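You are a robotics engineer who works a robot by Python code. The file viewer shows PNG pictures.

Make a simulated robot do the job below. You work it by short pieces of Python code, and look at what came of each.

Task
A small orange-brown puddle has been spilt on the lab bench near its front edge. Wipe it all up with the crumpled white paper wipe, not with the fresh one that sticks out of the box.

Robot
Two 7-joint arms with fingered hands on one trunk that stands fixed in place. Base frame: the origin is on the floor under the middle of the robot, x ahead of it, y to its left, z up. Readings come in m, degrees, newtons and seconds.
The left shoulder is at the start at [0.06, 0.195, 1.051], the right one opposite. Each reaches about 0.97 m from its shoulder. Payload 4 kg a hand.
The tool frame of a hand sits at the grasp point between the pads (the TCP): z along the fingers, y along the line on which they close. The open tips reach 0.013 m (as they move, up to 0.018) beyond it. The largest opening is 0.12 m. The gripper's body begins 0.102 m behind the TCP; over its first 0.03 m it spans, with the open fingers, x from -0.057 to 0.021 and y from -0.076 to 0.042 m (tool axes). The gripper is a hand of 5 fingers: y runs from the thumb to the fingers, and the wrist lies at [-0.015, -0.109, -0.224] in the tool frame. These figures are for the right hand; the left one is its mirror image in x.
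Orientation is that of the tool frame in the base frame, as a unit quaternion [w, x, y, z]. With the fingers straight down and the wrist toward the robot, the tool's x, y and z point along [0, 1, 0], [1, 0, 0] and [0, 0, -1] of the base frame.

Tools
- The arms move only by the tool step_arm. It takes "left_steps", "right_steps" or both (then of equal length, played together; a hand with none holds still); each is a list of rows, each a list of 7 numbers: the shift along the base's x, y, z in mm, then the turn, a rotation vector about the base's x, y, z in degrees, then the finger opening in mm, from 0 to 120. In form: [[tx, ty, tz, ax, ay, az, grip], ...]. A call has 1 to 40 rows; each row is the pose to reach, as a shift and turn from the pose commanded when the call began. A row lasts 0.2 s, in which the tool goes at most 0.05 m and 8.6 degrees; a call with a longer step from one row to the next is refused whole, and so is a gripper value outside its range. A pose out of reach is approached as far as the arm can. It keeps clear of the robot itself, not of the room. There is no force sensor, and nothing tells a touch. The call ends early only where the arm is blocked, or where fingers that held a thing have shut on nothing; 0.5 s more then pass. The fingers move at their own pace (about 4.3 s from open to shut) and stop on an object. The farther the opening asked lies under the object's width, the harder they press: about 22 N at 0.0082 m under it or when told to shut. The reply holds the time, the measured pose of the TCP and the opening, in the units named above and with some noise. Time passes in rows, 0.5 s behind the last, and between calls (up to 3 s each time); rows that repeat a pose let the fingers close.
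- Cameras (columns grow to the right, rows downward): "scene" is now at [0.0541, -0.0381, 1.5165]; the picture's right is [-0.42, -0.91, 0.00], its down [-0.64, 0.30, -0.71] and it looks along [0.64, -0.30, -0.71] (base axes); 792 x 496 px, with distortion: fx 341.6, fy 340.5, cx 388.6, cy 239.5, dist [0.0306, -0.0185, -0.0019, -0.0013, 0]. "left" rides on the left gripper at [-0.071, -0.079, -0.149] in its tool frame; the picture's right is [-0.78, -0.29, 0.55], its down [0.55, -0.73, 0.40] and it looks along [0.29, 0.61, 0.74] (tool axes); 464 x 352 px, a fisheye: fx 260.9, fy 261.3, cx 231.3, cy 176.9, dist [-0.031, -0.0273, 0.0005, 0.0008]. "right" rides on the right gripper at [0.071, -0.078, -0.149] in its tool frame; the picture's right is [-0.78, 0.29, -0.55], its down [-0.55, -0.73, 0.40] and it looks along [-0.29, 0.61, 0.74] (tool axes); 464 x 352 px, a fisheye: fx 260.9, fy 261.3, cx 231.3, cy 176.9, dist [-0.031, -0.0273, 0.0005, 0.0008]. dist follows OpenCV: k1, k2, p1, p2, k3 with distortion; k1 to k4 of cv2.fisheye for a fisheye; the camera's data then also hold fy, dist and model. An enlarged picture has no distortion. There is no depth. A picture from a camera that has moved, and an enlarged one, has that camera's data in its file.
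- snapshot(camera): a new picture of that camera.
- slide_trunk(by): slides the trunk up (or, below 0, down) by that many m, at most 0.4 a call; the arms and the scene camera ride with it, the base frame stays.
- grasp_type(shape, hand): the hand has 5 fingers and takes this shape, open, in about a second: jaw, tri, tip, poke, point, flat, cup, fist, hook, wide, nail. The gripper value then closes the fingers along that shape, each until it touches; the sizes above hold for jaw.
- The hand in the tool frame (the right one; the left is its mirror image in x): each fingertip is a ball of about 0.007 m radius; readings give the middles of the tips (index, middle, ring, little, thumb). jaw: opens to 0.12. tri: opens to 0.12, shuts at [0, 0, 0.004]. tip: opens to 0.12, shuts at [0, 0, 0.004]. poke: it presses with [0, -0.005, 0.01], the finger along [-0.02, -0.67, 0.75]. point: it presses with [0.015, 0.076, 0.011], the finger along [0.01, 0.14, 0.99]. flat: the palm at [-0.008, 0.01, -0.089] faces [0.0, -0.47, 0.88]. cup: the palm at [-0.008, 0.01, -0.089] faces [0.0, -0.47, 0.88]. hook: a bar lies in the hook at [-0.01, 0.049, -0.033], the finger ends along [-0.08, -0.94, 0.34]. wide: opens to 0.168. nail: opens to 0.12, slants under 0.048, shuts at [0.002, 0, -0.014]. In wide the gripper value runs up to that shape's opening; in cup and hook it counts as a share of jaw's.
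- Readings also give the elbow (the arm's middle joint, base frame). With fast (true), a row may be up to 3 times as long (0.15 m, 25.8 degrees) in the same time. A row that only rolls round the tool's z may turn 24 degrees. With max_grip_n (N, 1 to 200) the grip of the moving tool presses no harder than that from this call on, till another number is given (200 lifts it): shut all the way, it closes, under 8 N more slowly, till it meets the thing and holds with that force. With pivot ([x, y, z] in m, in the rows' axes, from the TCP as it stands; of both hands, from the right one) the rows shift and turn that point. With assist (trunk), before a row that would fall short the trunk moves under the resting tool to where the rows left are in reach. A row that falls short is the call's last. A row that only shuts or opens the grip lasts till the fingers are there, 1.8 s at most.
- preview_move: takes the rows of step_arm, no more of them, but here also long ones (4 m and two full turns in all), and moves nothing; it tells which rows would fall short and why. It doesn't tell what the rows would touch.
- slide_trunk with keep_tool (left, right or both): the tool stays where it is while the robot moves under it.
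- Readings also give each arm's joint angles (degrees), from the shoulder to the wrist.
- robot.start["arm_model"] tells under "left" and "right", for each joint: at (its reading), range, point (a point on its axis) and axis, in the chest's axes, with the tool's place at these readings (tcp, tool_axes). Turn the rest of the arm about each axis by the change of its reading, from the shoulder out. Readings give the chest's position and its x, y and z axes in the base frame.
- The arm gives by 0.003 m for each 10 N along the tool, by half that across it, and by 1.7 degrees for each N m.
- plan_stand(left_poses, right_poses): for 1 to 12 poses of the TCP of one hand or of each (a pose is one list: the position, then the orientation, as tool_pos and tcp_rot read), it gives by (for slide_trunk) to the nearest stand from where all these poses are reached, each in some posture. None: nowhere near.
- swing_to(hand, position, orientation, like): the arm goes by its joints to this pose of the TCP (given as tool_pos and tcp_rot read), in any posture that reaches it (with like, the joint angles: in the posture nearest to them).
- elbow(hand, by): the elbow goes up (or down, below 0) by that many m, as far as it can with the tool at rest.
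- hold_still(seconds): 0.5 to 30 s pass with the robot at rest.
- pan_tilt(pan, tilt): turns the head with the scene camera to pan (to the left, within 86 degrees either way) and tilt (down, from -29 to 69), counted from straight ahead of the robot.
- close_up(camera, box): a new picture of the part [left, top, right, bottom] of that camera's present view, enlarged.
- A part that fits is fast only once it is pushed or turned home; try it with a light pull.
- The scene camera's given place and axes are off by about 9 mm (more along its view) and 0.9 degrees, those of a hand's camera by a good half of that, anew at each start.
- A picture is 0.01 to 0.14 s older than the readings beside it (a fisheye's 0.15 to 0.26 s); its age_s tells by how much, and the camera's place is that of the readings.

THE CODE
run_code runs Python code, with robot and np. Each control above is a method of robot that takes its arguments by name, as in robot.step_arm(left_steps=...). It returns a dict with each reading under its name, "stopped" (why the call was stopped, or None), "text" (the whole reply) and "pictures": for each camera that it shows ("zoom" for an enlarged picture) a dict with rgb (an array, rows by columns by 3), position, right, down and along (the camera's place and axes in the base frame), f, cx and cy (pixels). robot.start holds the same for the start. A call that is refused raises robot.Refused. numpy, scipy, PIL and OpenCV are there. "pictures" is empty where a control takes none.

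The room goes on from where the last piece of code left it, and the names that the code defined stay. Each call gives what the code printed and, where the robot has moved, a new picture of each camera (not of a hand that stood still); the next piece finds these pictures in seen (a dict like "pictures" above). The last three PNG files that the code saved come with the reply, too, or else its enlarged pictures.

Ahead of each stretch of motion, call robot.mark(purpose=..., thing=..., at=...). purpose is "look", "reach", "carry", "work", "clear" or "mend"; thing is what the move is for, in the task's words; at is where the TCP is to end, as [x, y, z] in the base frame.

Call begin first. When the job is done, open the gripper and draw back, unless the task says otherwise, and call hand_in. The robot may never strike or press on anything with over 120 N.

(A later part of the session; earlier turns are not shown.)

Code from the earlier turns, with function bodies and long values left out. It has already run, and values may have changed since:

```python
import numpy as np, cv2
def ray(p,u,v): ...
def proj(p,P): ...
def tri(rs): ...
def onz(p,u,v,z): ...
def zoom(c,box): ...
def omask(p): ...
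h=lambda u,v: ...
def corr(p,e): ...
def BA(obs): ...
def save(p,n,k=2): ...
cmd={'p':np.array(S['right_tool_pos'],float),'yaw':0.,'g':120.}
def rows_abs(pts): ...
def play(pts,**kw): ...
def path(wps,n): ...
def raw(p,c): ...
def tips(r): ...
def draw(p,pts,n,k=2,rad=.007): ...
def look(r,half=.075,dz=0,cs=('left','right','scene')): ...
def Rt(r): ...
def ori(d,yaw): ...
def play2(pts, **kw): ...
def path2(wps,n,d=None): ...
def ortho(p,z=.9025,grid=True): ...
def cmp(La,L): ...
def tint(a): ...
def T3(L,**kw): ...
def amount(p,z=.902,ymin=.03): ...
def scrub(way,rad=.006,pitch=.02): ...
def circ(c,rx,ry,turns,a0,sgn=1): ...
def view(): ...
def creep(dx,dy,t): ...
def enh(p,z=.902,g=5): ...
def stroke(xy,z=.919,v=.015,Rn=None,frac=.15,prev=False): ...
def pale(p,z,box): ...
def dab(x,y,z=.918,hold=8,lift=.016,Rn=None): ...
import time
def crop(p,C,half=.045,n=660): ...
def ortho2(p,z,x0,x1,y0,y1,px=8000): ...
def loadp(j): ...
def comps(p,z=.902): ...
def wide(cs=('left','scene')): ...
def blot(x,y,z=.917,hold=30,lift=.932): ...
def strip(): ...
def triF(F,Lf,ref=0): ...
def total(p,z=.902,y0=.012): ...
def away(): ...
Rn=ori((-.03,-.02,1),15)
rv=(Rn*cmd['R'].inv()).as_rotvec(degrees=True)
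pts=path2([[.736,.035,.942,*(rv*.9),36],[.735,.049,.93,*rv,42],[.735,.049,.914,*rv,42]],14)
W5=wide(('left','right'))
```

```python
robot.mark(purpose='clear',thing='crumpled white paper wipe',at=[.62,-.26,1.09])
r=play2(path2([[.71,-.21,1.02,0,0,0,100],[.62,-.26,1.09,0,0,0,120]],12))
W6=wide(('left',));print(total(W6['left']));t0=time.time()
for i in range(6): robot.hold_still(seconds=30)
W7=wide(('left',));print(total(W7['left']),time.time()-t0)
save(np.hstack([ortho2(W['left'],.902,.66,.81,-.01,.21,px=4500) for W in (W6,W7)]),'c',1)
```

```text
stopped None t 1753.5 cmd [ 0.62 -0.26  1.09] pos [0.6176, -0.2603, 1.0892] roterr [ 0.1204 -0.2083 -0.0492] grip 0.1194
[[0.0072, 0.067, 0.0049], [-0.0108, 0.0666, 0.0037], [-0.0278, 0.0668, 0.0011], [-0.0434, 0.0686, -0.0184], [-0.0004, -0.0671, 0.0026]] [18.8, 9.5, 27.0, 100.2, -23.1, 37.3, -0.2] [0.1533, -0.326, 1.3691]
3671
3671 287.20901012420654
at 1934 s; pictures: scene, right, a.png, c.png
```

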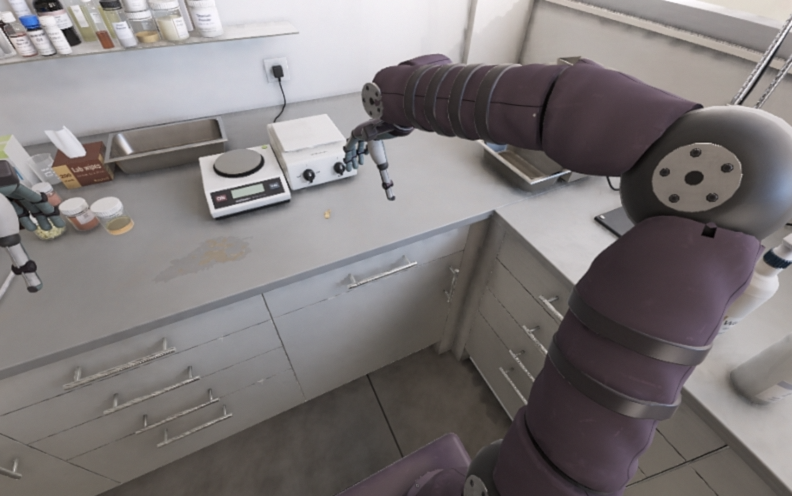

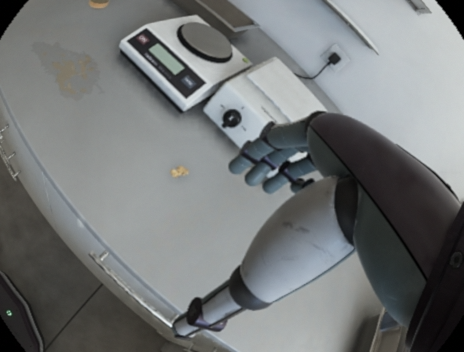

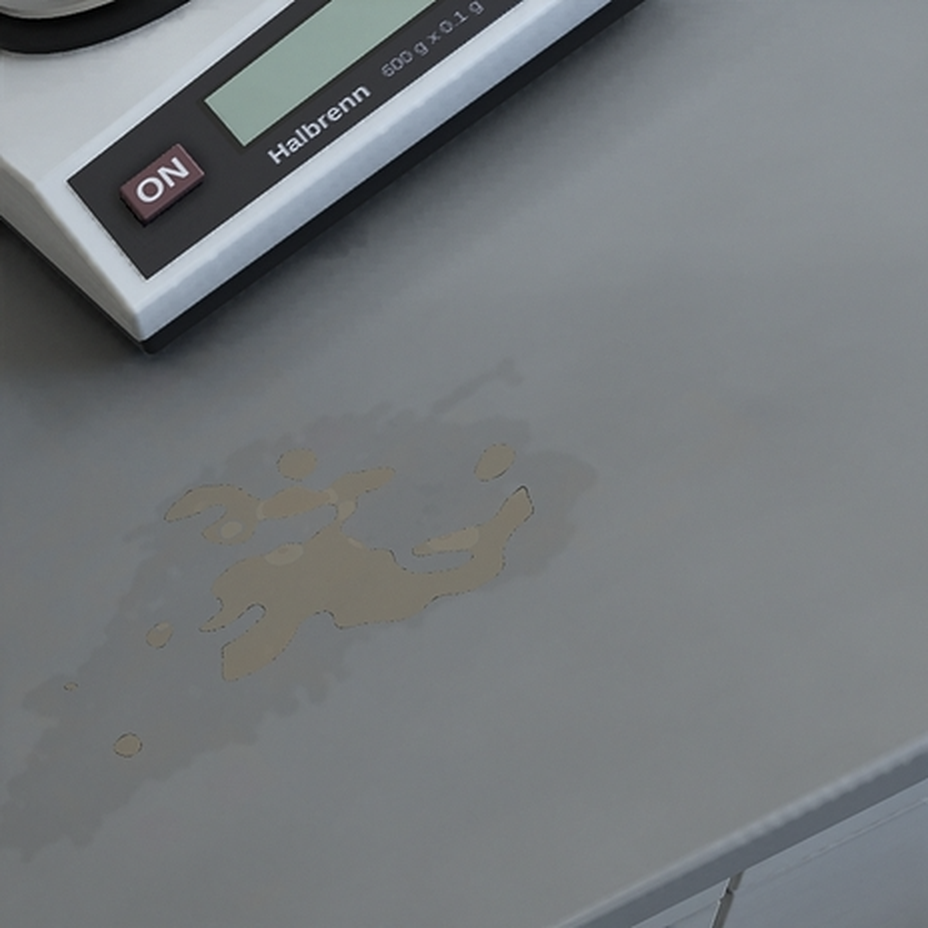

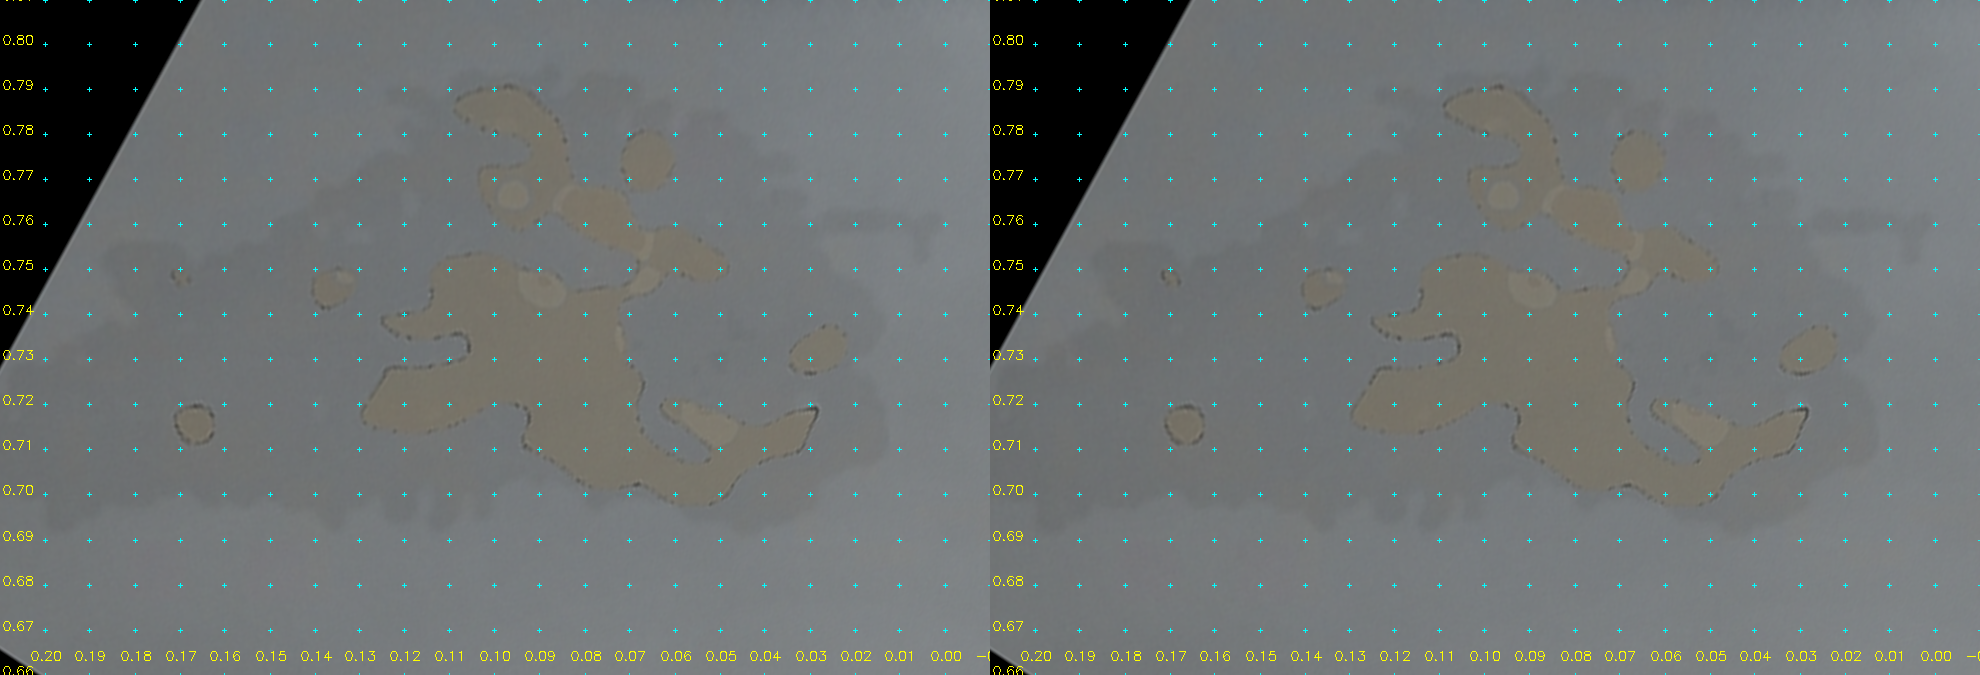

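Request:
hand_in()

```text
Handed in.
```

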